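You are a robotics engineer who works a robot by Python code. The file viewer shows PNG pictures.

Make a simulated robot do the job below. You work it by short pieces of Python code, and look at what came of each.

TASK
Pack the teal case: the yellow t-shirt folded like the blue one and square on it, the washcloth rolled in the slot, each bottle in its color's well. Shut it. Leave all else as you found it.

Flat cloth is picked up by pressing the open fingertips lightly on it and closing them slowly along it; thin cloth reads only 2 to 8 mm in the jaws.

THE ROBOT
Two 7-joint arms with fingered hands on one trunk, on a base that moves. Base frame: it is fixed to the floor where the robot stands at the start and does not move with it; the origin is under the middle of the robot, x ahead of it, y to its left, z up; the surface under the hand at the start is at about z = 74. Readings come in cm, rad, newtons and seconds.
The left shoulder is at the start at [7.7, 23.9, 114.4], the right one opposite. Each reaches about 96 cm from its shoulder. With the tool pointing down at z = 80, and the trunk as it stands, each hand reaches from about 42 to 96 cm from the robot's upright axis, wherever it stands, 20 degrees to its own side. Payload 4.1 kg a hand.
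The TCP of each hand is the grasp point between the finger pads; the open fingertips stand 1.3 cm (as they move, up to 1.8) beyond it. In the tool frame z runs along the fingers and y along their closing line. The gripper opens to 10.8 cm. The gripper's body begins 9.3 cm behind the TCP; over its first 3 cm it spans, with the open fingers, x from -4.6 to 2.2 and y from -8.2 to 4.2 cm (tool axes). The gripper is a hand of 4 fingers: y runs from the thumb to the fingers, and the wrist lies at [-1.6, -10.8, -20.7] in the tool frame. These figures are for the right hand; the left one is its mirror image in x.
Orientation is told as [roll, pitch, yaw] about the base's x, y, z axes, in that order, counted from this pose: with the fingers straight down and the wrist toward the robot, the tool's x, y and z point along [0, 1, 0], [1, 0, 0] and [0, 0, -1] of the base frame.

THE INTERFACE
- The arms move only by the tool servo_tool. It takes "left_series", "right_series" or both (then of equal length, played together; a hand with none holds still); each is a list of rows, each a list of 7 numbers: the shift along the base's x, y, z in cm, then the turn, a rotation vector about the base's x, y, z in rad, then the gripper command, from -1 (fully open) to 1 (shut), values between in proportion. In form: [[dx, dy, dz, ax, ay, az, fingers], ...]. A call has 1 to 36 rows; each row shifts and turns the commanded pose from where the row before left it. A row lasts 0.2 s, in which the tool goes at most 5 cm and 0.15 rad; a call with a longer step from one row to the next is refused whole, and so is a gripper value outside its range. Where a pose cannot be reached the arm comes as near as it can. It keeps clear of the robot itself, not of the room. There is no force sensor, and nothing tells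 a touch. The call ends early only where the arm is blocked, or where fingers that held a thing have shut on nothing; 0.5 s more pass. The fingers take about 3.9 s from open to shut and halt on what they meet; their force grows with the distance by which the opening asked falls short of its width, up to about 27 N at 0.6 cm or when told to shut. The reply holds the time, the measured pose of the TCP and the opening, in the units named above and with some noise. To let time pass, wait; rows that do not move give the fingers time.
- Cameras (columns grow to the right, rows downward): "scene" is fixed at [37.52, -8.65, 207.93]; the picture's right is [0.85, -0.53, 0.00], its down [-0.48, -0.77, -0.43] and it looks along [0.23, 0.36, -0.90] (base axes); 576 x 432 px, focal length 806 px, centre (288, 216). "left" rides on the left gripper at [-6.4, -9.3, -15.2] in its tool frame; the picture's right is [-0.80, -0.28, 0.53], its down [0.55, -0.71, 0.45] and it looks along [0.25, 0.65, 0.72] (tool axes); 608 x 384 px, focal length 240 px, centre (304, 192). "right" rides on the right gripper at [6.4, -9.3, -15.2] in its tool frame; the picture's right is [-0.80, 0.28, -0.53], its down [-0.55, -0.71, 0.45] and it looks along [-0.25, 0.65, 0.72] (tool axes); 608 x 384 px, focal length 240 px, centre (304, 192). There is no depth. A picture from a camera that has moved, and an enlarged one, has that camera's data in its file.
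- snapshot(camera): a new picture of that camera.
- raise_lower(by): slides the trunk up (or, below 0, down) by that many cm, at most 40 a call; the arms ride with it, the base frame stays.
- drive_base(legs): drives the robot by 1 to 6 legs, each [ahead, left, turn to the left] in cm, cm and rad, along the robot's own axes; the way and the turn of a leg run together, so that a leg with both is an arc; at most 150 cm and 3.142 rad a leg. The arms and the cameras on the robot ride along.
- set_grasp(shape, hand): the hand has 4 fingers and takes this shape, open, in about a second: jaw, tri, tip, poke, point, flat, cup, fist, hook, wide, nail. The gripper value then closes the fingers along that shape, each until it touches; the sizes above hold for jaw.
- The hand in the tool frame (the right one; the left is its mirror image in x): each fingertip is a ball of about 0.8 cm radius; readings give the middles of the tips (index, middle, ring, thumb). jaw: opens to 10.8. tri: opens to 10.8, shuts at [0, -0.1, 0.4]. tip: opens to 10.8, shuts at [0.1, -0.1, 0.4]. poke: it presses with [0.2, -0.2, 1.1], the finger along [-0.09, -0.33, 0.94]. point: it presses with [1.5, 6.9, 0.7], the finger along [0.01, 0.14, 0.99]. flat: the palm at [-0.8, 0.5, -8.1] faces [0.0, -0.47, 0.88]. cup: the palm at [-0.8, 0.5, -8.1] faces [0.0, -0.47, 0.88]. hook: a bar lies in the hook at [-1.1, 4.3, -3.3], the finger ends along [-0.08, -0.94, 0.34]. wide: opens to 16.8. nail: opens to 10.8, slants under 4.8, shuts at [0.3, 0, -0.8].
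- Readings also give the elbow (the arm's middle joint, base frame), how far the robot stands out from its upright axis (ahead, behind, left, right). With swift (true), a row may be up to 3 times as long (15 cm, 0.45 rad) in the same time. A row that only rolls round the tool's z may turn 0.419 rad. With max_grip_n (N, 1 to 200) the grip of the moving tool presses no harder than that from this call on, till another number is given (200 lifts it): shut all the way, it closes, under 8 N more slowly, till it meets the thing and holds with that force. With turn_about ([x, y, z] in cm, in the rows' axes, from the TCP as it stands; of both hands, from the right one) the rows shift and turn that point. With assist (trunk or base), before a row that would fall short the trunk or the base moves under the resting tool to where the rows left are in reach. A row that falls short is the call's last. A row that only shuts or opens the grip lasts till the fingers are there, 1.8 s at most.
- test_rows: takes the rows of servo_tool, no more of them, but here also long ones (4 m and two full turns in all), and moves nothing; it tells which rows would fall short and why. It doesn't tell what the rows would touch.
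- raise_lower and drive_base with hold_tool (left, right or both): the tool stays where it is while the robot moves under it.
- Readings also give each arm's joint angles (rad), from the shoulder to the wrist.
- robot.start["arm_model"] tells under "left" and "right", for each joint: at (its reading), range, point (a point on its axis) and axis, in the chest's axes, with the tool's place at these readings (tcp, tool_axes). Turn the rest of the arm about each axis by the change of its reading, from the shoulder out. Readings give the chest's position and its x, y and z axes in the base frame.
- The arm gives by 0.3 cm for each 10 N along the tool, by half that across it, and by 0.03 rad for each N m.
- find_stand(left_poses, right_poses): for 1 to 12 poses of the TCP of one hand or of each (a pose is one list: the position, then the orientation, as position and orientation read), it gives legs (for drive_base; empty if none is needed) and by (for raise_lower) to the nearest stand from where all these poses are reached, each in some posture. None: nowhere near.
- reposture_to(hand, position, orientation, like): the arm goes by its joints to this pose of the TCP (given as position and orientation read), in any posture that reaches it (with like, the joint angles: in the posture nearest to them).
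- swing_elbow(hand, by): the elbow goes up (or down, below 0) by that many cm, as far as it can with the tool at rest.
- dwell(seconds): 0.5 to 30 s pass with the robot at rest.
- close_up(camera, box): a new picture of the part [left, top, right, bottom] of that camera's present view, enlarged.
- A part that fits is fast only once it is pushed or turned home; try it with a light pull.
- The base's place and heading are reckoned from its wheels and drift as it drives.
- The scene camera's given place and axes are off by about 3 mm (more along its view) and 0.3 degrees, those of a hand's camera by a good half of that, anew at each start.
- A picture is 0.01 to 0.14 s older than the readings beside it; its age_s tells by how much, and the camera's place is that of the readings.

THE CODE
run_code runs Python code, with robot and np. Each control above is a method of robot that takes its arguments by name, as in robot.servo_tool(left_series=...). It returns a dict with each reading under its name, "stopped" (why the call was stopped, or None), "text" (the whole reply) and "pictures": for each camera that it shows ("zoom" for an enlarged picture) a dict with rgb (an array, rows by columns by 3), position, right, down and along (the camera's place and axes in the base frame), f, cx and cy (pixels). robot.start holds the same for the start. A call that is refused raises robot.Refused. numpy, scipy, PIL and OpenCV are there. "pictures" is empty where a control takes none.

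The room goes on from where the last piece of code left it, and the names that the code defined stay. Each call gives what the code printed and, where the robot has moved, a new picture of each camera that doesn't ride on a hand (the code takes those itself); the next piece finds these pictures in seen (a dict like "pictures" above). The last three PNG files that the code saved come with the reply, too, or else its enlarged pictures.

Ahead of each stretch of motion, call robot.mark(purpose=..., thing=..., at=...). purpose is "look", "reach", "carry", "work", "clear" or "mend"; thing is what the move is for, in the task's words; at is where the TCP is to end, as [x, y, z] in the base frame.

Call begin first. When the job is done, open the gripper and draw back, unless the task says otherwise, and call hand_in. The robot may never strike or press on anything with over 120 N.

Request:
begin()

```text
The code runs in /workdir/runs/start0.
clock: 0.0
left_position: [49.98, 45.35, 114.39]
left_orientation: [-0.003, 0.0, 0.0]
left_gripper_width: 10.76
left_shape: jaw
left_fingertips: [[-0.89, 6.08, 0.37], [1.03, 6.2, 0.41], [2.75, 6.2, 0.02], [0.66, -6.13, 0.23]]
left_joint angles: [0.339, 1.555, 0.3, 2.22, 1.508, -1.588, 0.733]
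left_elbow: [14.2, 61.7, 116.2]
right_position: [56.18, -1.41, 106.06]
right_orientation: [-0.002, 0.0, 0.002]
right_gripper_width: 10.78
right_shape: jaw
right_fingertips: [[0.82, 6.03, 0.4], [-1.07, 6.32, 0.45], [-2.84, 6.18, 0.02], [-0.7, -6.08, 0.2]]
right_joint angles: [1.646, 0.775, -1.098, 1.881, -1.953, 1.646, -1.735]
right_elbow: [44.3, -36.4, 124.8]
trunk travel left (down, up): [-64.9, 29.1]
robot x, y, heading: [-0.2, 0.26, -0.004]
stands out: [64.0, 29.0, 69.0, 43.0]
chest position: [0.4, 0.18, 114.23]
chest axes: [[1.0, 0.0, -0.0035], [0.0, 1.0, -0.0016], [0.0035, 0.0016, 1.0]]
at 0 s; pictures: scene
```

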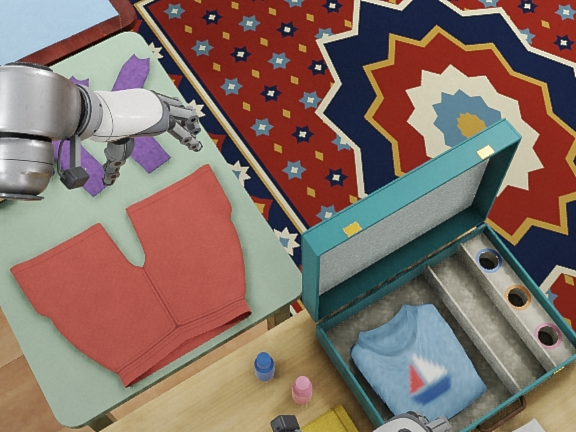

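```python
from PIL import Image
import json
print(robot.start.keys())
print(robot.start['text'] if 'text' in robot.start else '')
print(robot.start['arm_model'])
P={}
for c in ['scene','left','right']:
    r=robot.snapshot(camera=c)
    p=r['pictures'][c]; P[c]=p
    print(c,{k:v for k,v in p.items() if k!='rgb'})
    im=Image.fromarray(p['rgb']); im=im.resize((im.width*2,im.height*2),Image.LANCZOS); im.save(f'{c}.png')
```

```text
dict_keys(['stopped', 'text', 'clock', 'left_position', 'left_orientation', 'left_gripper_width', 'left_shape', 'left_fingertips', 'left_joint angles', 'left_elbow', 'right_position', 'right_orientation', 'right_gripper_width', 'right_shape', 'right_fingertips', 'right_joint angles', 'right_elbow', 'trunk travel left (down, up)', 'robot x, y, heading', 'stands out', 'chest position', 'chest axes', 'pictures', 'arm_model'])
clock: 0.0
left_position: [49.98, 45.35, 114.39]
left_orientation: [-0.003, 0.0, 0.0]
left_gripper_width: 10.76
left_shape: jaw
left_fingertips: [[-0.89, 6.08, 0.37], [1.03, 6.2, 0.41], [2.75, 6.2, 0.02], [0.66, -6.13, 0.23]]
left_joint angles: [0.339, 1.555, 0.3, 2.22, 1.508, -1.588, 0.733]
left_elbow: [14.2, 61.7, 116.2]
right_position: [56.18, -1.41, 106.06]
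right_orientation: [-0.002, 0.0, 0.002]
right_gripper_width: 10.78
right_shape: jaw
right_fingertips: [[0.82, 6.03, 0.4], [-1.07, 6.32, 0.45], [-2.84, 6.18, 0.02], [-0.7, -6.08, 0.2]]
right_joint angles: [1.646, 0.775, -1.098, 1.881, -1.953, 1.646, -1.735]
right_elbow: [44.3, -36.4, 124.8]
trunk travel left (down, up): [-64.9, 29.1]
robot x, y, heading: [-0.2, 0.26, -0.004]
stands out: [64.0, 29.0, 69.0, 43.0]
chest position: [0.4, 0.18, 114.23]
chest axes: [[1.0, 0.0, -0.0035], [0.0, 1.0, -0.0016], [0.0035, 0.0016, 1.0]]
{'left': {'at': [0.33807, 1.55474, 0.30055, 2.21988, 1.50831, -1.58773, 0.73286], 'range': [[-1.15192, 2.96706], [-0.40143, 2.56563], [-2.56563, 2.56563], [0.03491, 2.51327], [-2.86234, 2.86234], [-2.00713, 2.00713], [-3.00197, 3.00197]], 'point': [[6.6, 16.38, 0.08], [7.32, 23.7, 0.21], [8.5, 35.13, 0.24], [13.81, 61.52, 2.16], [21.72, 56.79, 8.21], [38.2, 46.61, 21.3], [41.54, 46.61, 16.93]], 'axis': [[0.001, -0.9549, -0.2971], [0.9423, -0.0985, 0.3201], [-0.1031, -0.9947, -0.0027], [0.5833, -0.0583, -0.8102], [-0.5795, 0.6691, -0.4653], [-0.5316, -0.7431, -0.4064], [-0.6078, 0.0006, 0.7941]], 'slides': [False, False, False, False, False, False, False], 'tcp': [49.17, 44.98, 0.69], 'tool_axes': [[0.0006, 1.0, -0.0003], [1.0, -0.0006, 0.0076], [0.0076, -0.0003, -1.0]]}, 'right': {'at': [1.6455, 0.77493, -1.09764, 1.88164, -1.9532, 1.64532, -1.73451], 'range': [[-1.15192, 2.96706], [-0.40143, 2.56563], [-2.56563, 2.56563], [0.03491, 2.51327], [-2.86234, 2.86234], [-2.00713, 2.00713], [-3.00197, 3.00197]], 'point': [[6.6, -16.75, 0.03], [8.76, -23.42, 2.26], [18.94, -28.22, 4.56], [43.86, -36.57, 10.68], [47.75, -26.57, 13.19], [44.48, -3.42, 12.87], [47.82, -3.41, 8.5]], 'axis': [[-0.001, -0.9558, 0.294], [0.078, -0.2932, -0.9529], [0.8862, -0.4175, 0.201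], [-0.2776, -0.131, 0.9517], [0.0823, 0.9838, 0.1594], [-0.7845, 0.1626, -0.5985], [0.6069, 0.0023, -0.7948]], 'slides': [False, False, False, False, False, False, False], 'tcp': [55.43, -1.75, -7.75], 'tool_axes': [[-0.0017, 1.0, 0.0016], [1.0, 0.0017, 0.0063], [0.0063, 0.0016, -1.0]]}}
scene {'position': array([ 37.52,  -8.65, 207.93]), 'right': array([ 0.8501, -0.5266,  0.    ]), 'down': array([-0.4756, -0.7679, -0.4291]), 'along': array([ 0.2259,  0.3648, -0.9033]), 'f': 806.1, 'cx': 288.0, 'cy': 216.0, 'age_s': 0.083}
left {'position': array([ 40.76,  39.01, 129.64]), 'right': array([-0.2833, -0.8003, -0.5285]), 'down': array([-0.706 ,  0.5469, -0.4498]), 'along': array([ 0.649 ,  0.2456, -0.72  ]), 'f': 240.1, 'cx': 304.0, 'cy': 192.0, 'age_s': 0.081}
right {'position': array([ 46.84,   5.04, 121.21]), 'right': array([ 0.2859, -0.7958,  0.5339]), 'down': array([-0.7051, -0.552 , -0.4451]), 'along': array([ 0.6489, -0.2492, -0.7189]), 'f': 240.1, 'cx': 304.0, 'cy': 192.0, 'age_s': 0.065}
at 0 s; pictures: scene.png, left.png, right.png
```

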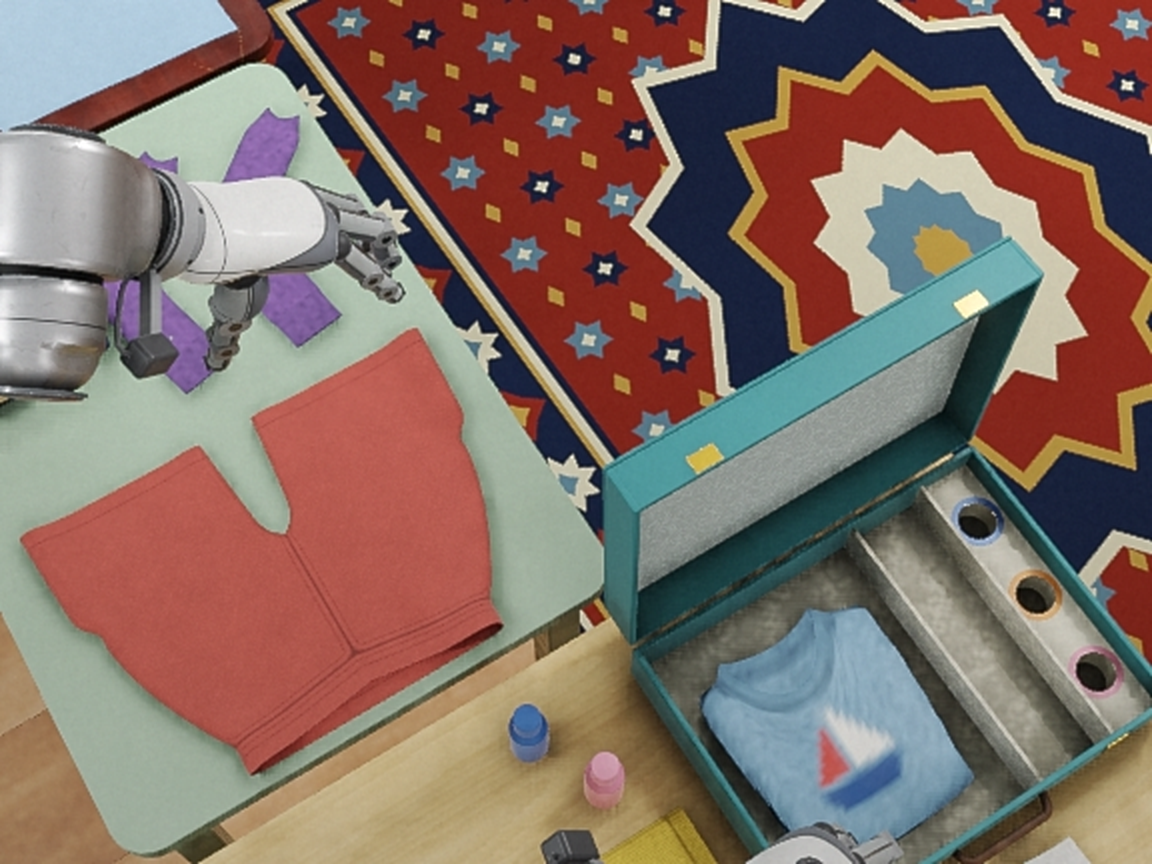

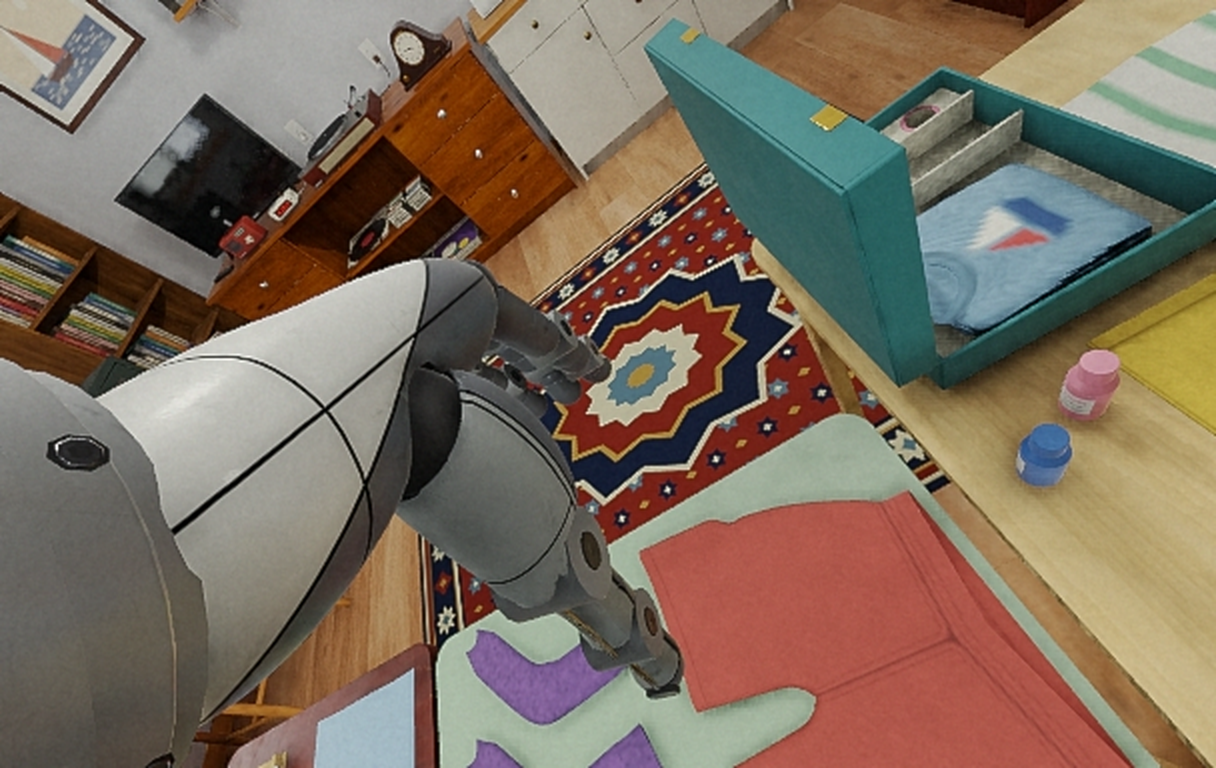

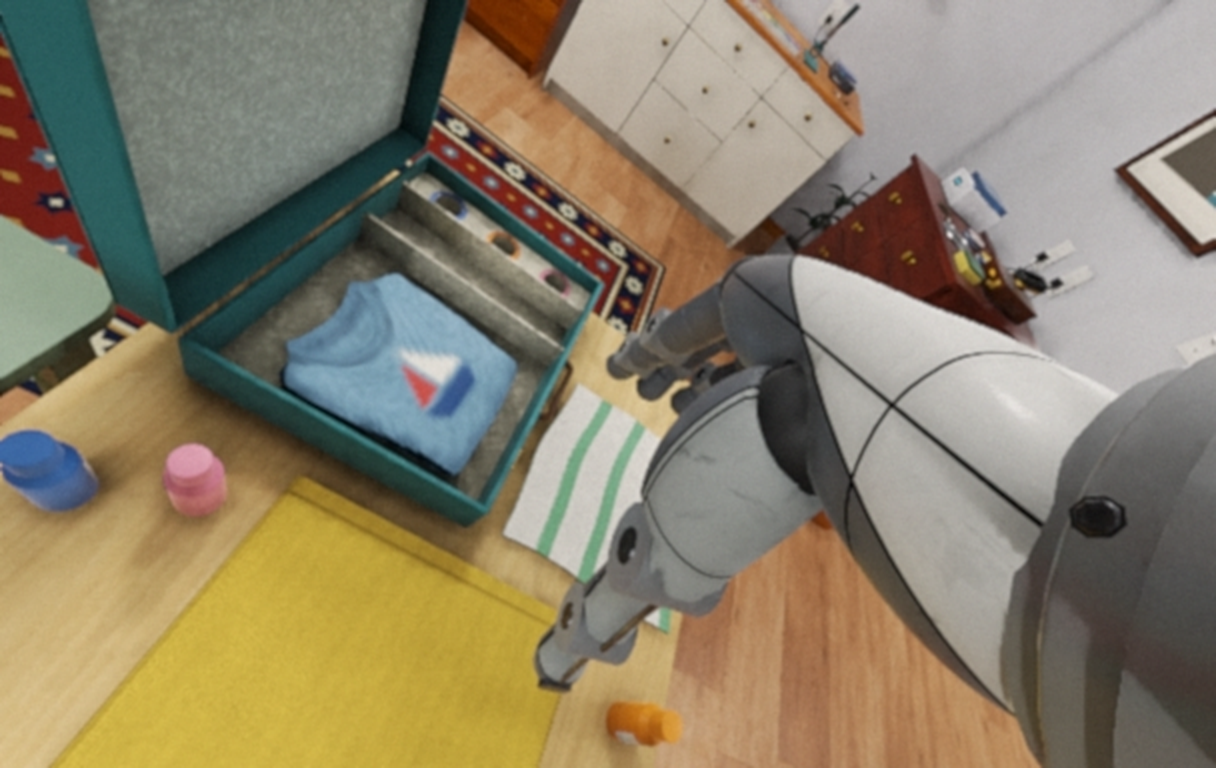

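```python
import cv2
from PIL import Image, ImageDraw
from scipy.spatial.transform import Rotation as Rot
def ray(p,u,v):
    d=p['along']+p['right']*(u-p['cx'])/p['f']+p['down']*(v-p['cy'])/p['f']
    return d/np.linalg.norm(d)
def bp(p,u,v,z=74):
    d=ray(p,u,v); t=(z-p['position'][2])/d[2]; return p['position']+t*d
def proj(p,X):
    X=np.asarray(X,float); d=X-p['position']; w=d@p['along']
    return np.stack([p['cx']+p['f']*(d@p['right'])/w,p['cy']+p['f']*(d@p['down'])/w],-1)
def tri(obs):
    A=np.zeros((3,3));b=np.zeros(3)
    for p,u,v in obs:
        d=ray(p,u,v);M=np.eye(3)-np.outer(d,d);A+=M;b+=M@p['position']
    X=np.linalg.solve(A,b)
    return X,[np.round(proj(p,X)-np.array([u,v]),1) for p,u,v in obs]
def ortho(p,z=74,xr=(10,110),yr=(-60,70),s=8,grid=10,name=None):
    # up = +x, left = +y
    H=int((xr[1]-xr[0])*s);W=int((yr[1]-yr[0])*s)
    xs=xr[1]-(np.arange(H)+.5)/s; ys=yr[1]-(np.arange(W)+.5)/s
    X=np.stack([np.repeat(xs[:,None],W,1),np.repeat(ys[None],H,0),np.full((H,W),z)],-1)
    uv=proj(p,X).astype(np.float32); w=(X-p['position'])@p['along']
    uv[w<=0]=-10
    im=cv2.remap(np.ascontiguousarray(p['rgb']),uv[...,0]-.5,uv[...,1]-.5,cv2.INTER_CUBIC)
    im=Image.fromarray(im); d=ImageDraw.Draw(im,'RGBA')
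    if grid:
        for x in np.arange(np.ceil(xr[0]/grid)*grid,xr[1]+.01,grid):
            r=(xr[1]-x)*s; d.line([0,r,W,r],fill=(255,255,255,90)); d.text((2,r-11),f'{x:g}',fill=(255,0,255,255))
        for y in np.arange(np.ceil(yr[0]/grid)*grid,yr[1]+.01,grid):
            c=(yr[1]-y)*s; d.line([c,0,c,H],fill=(255,255,255,90)); d.text((c+2,2),f'{y:g}',fill=(255,0,255,255))
    if name: im.save(name)
    return im
for c in P: ortho(P[c],name=f'o_{c}.png',xr=(0,110),yr=(-70,80),s=8)
```

```text
at 0 s; pictures: o_scene.png, o_left.png, o_right.png
```

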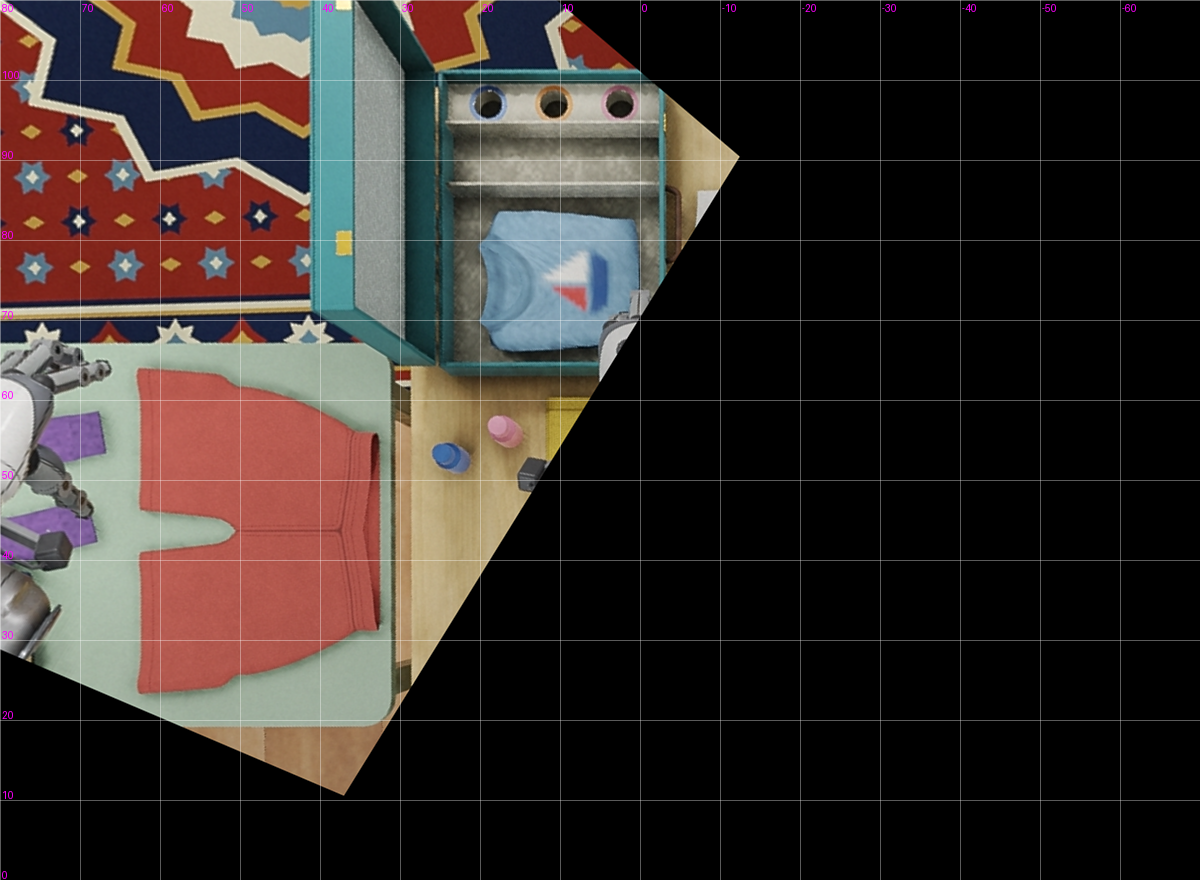

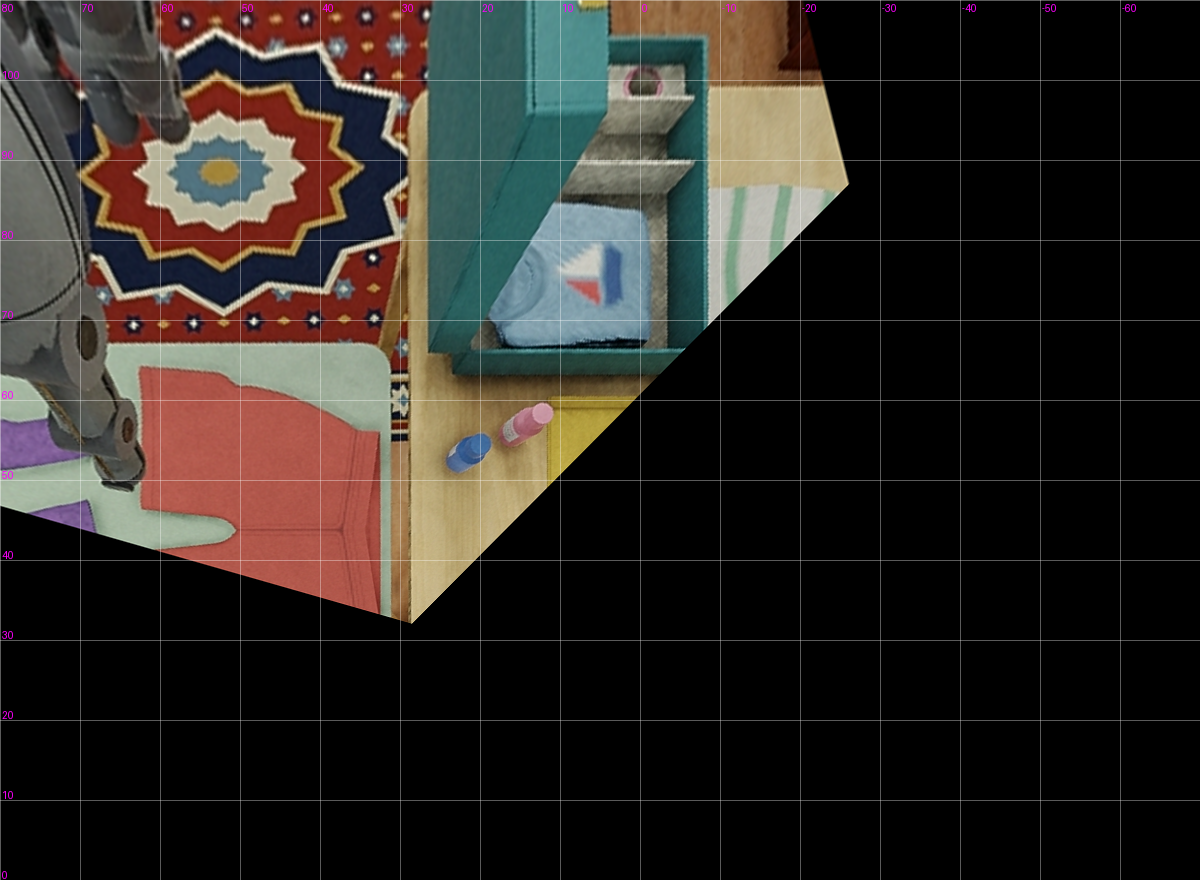

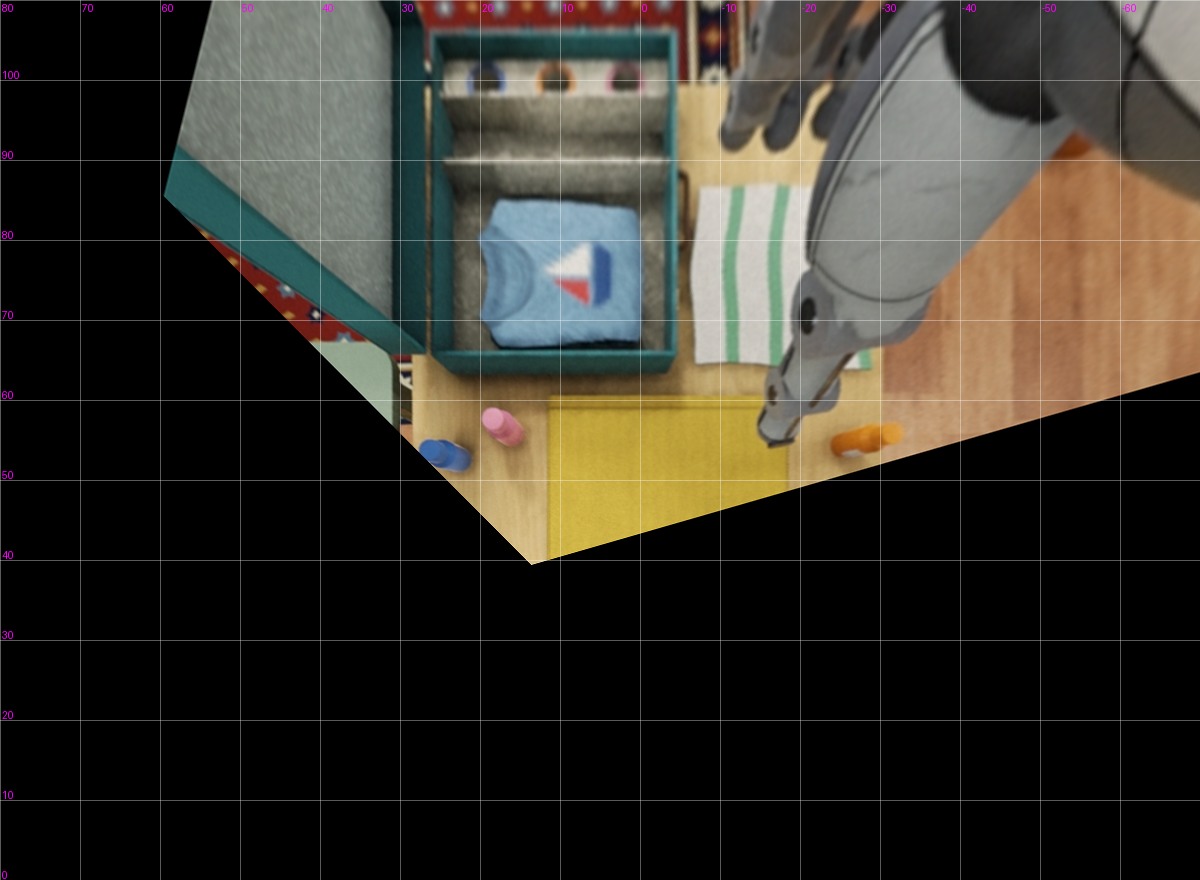

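```python
Z={}
def zoom(cam,box,name):
    r=robot.close_up(camera=cam,box=box); p=r['pictures']['zoom']; Z[name]=p
    Image.fromarray(p['rgb']).save(name+'.png'); return p
p=zoom('scene',[330,280,510,432],'z1'); print(p['rgb'].shape,p['f'],p['cx'],p['cy'])
p=zoom('left',[440,50,608,200],'z2');print(p['rgb'].shape)
p=zoom('right',[110,110,290,270],'z3')
```

```text
(432, 576, 3) 2291.1 -87.2 -181.9
(384, 608, 3)
at 0 s; pictures: z1.png, z2.png, z3.png
```

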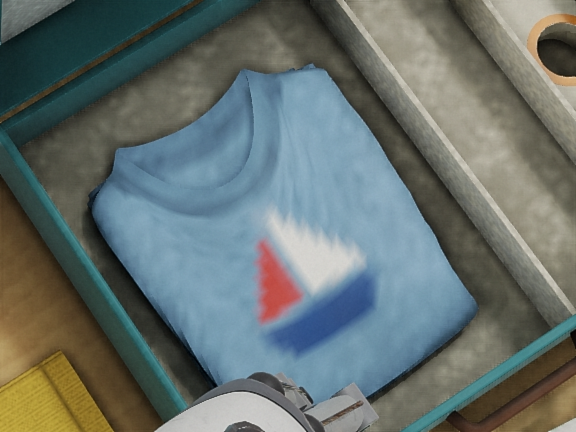

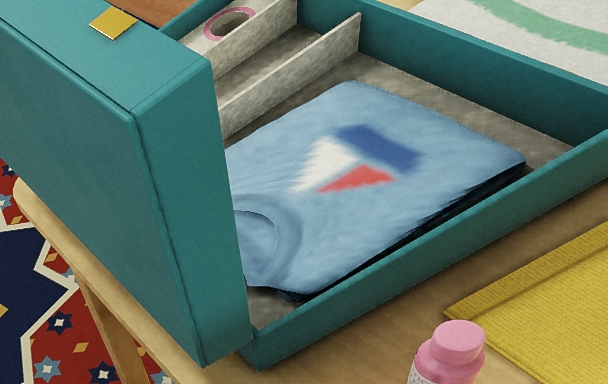

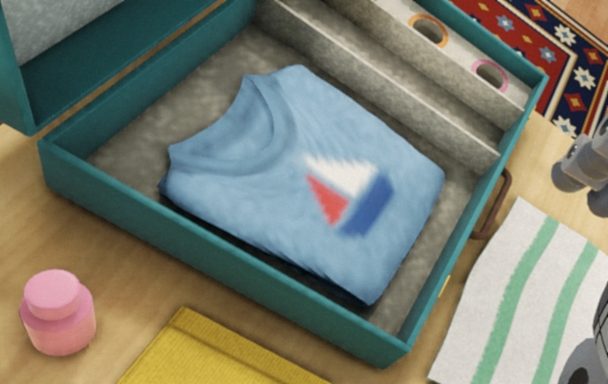

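```python
robot.mark(purpose='look',thing='yellow t-shirt',at=[28,-1.4,106])
r=robot.drive_base(legs=[[-28,0,0]])
print(r['text'])
def snap(cams=('left','right'),tag='',save=True,k=2):
    out={}
    for c in cams:
        p=robot.snapshot(camera=c)['pictures'][c]; out[c]=p
        if save:
            im=Image.fromarray(p['rgb']); im.resize((im.width*k,im.height*k),Image.LANCZOS).save(f'{c}{tag}.png')
    return out
P1=snap()
ortho(P1['right'],name='o_r.png',xr=(0,110),yr=(-70,60),s=8)
```

```text
clock: 6.2
left_position: [28.52, 45.54, 114.4]
left_orientation: [-0.005, 0.0, 0.002]
left_gripper_width: 10.76
left_shape: jaw
left_fingertips: [[-0.89, 6.08, 0.37], [1.03, 6.2, 0.41], [2.75, 6.2, 0.02], [0.66, -6.13, 0.23]]
left_joint angles: [0.339, 1.555, 0.302, 2.218, 1.51, -1.588, 0.733]
left_elbow: [-7.3, 61.8, 116.3]
right_position: [34.84, -1.22, 106.05]
right_orientation: [-0.003, 0.002, 0.004]
right_gripper_width: 10.78
right_shape: jaw
right_fingertips: [[0.82, 6.03, 0.4], [-1.07, 6.32, 0.45], [-2.84, 6.18, 0.02], [-0.7, -6.08, 0.2]]
right_joint angles: [1.646, 0.775, -1.098, 1.88, -1.953, 1.646, -1.735]
right_elbow: [23.0, -36.2, 124.8]
trunk travel left (down, up): [-64.9, 29.1]
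robot x, y, heading: [-21.6, 0.21, -0.001]
stands out: [64.0, 29.0, 69.0, 43.0]
chest position: [-20.95, 0.25, 114.23]
chest axes: [[1.0, 0.0021, -0.0035], [-0.0021, 1.0, -0.0016], [0.0035, 0.0016, 1.0]]
stopped in leg 1: the robot was blocked (the scanner: something stands in the base's way); the commanded pose is now the measured one
at 6 s; pictures: scene, left.png, right.png, o_r.png
```

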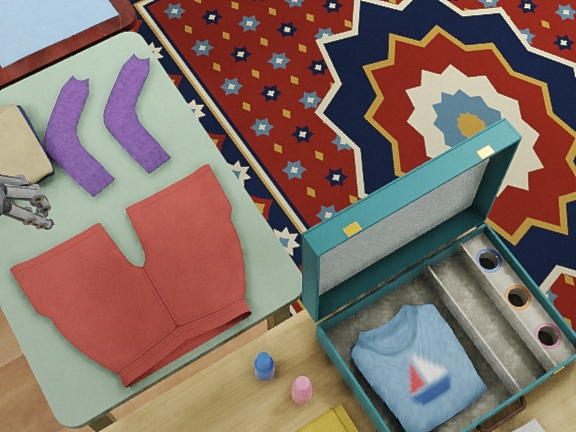

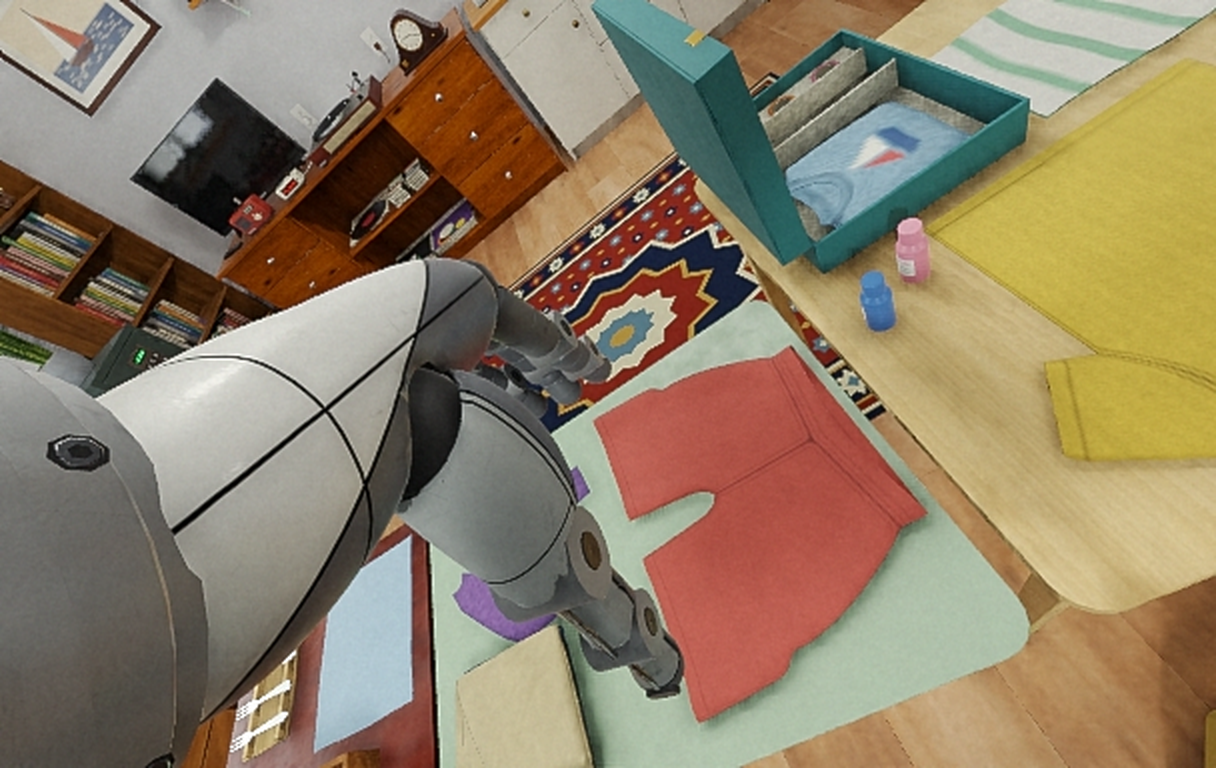

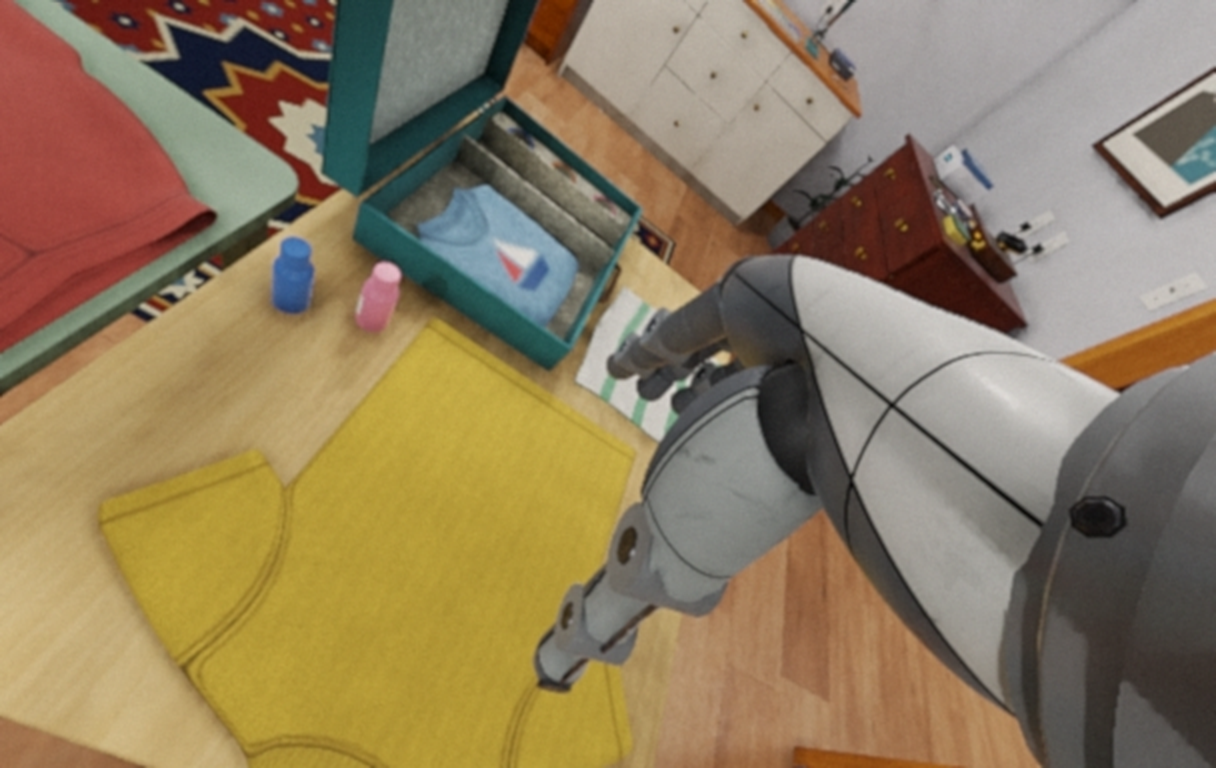

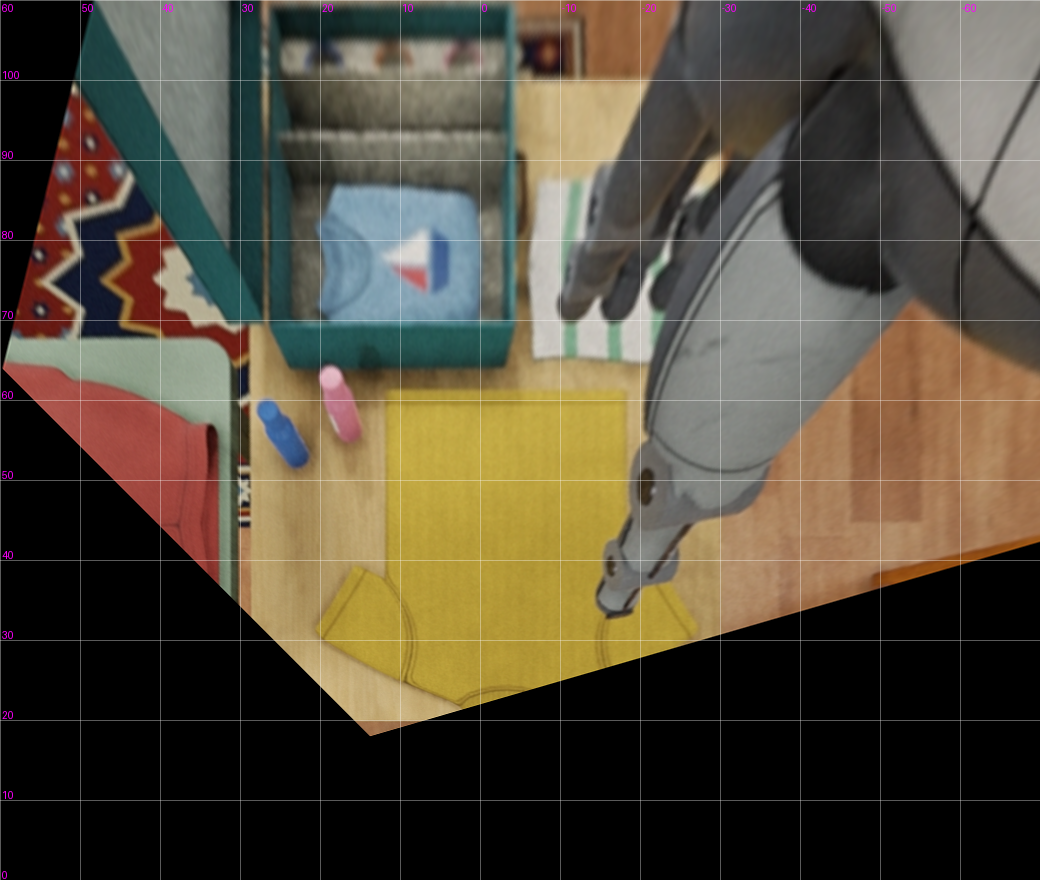

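```python
def cu(cam,box):
    return robot.close_up(camera=cam,box=[int(b) for b in box])['pictures']['zoom']
def hires(cam,k=3):
    # mosaic of enlarged pictures as one big picture
    base=robot.snapshot(camera=cam)['pictures'][cam]
    H,W=base['rgb'].shape[:2]
    big=np.zeros((H*k,W*k,3),np.uint8)
    uu,vv=np.meshgrid((np.arange(W*k)+.5)/k,(np.arange(H*k)+.5)/k)
    for i in range(k):
        for j in range(k):
            b=[max(0,W*j/k-3),max(0,H*i/k-2),min(W,W*(j+1)/k+3),min(H,H*(i+1)/k+2)]
            z=cu(cam,b); sl=(slice(H*i,H*(i+1)),slice(W*j,W*(j+1)))
            mu=((uu[sl]-base['cx'])*z['f']/base['f']+z['cx']-.5).astype(np.float32)
            mv=((vv[sl]-base['cy'])*z['f']/base['f']+z['cy']-.5).astype(np.float32)
            big[sl]=cv2.remap(np.ascontiguousarray(z['rgb']),mu,mv,cv2.INTER_LINEAR,borderMode=cv2.BORDER_REPLICATE)
    p=dict(base); p.update(rgb=big,f=base['f']*k,cx=base['cx']*k,cy=base['cy']*k)
    return p
import time
t=time.time()
HL=hires('left');HR=hires('right');HS=hires('scene')
print(time.time()-t)
ortho(HR,name='a.png',xr=(15,70),yr=(-35,35),s=16,grid=5,z=74.3)
ortho(HL,name='b.png',xr=(15,95),yr=(-35,35),s=14,grid=5,z=74.3)
ortho(HS,name='c.png',xr=(45,105),yr=(-15,45),s=16,grid=5,z=74.3)
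print(robot.snapshot(camera='scene').get('clock'))
```

```text
13.069268226623535
None
at 6 s; pictures: a.png, b.png, c.png
```

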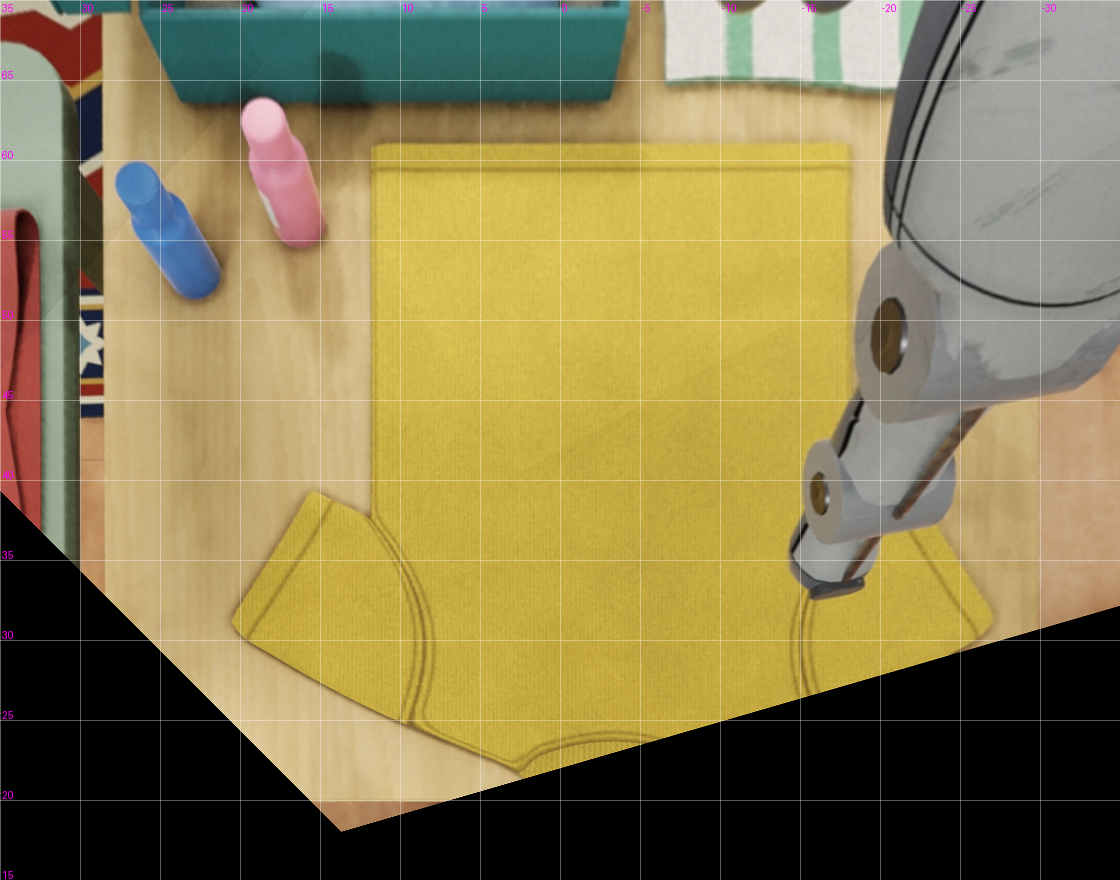

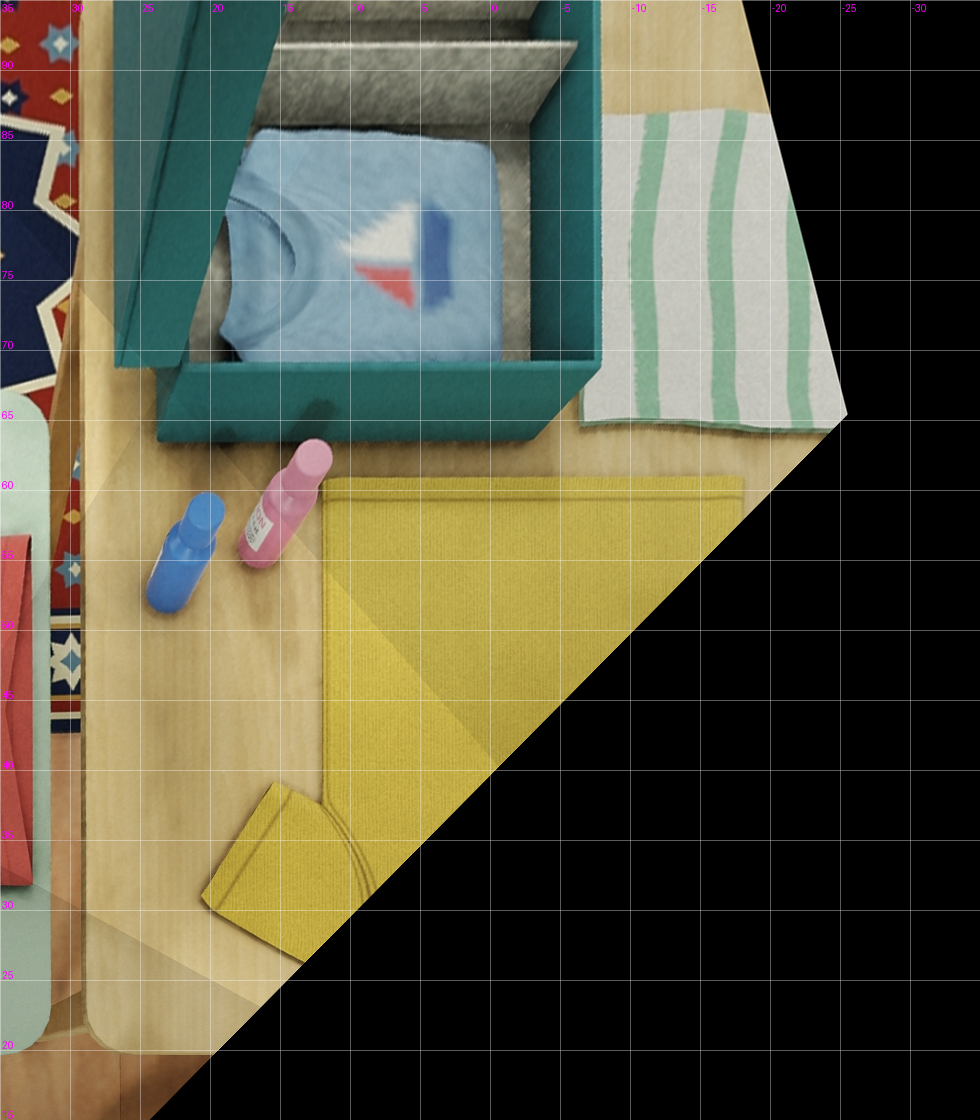

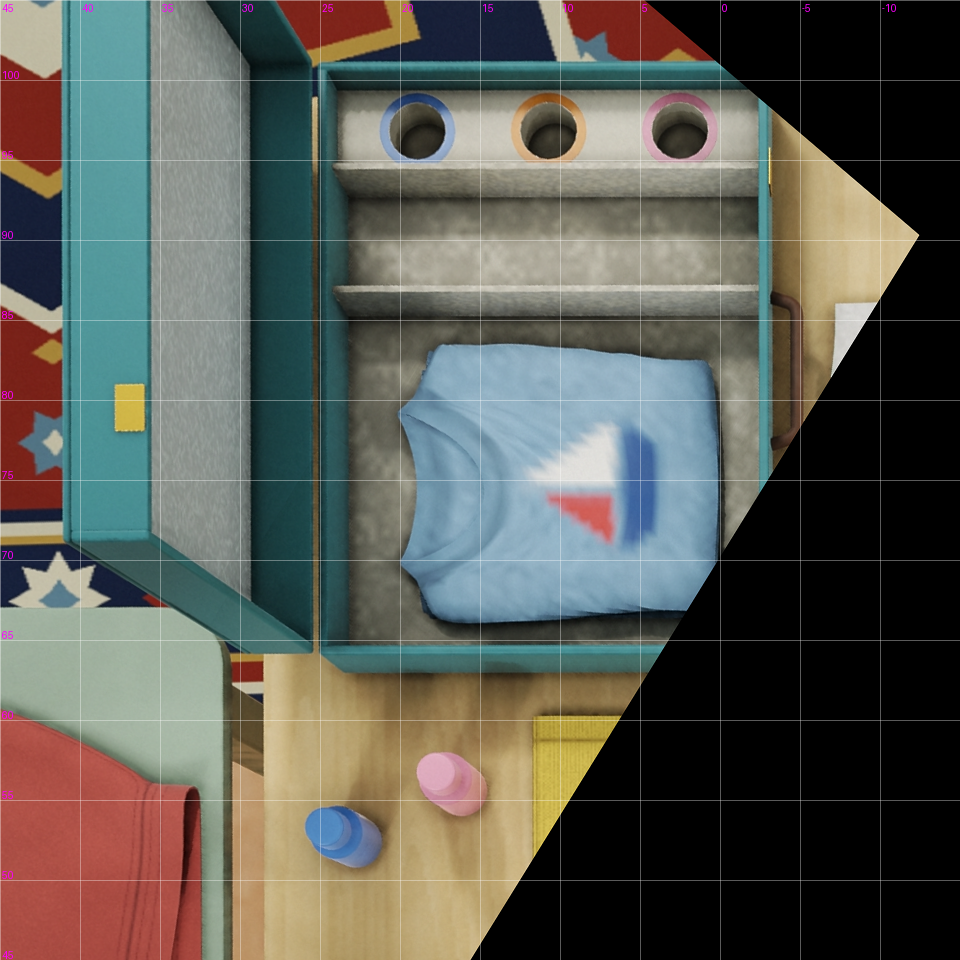

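```python
def look_at(cam,X,half,name=None,base=None):
    base=base or robot.snapshot(camera=cam)['pictures'][cam]
    H,W=base['rgb'].shape[:2]
    u,v=proj(base,X); hw=half; hh=half*H/W
    u=min(max(u,hw),W-hw); v=min(max(v,hh),H-hh)
    z=cu(cam,[u-hw,v-hh,u+hw,v+hh])
    if name:
        im=Image.fromarray(z['rgb']); im.resize((im.width*2,im.height*2),Image.LANCZOS).save(name)
    return z
za=look_at('left',[66,-14,74],55,'a.png')
zb=look_at('right',[56,15,77],60,'b.png')
zc=look_at('right',[68,-10,74],50,'c.png')
```

```text
at 6 s; pictures: a.png, b.png, c.png
```

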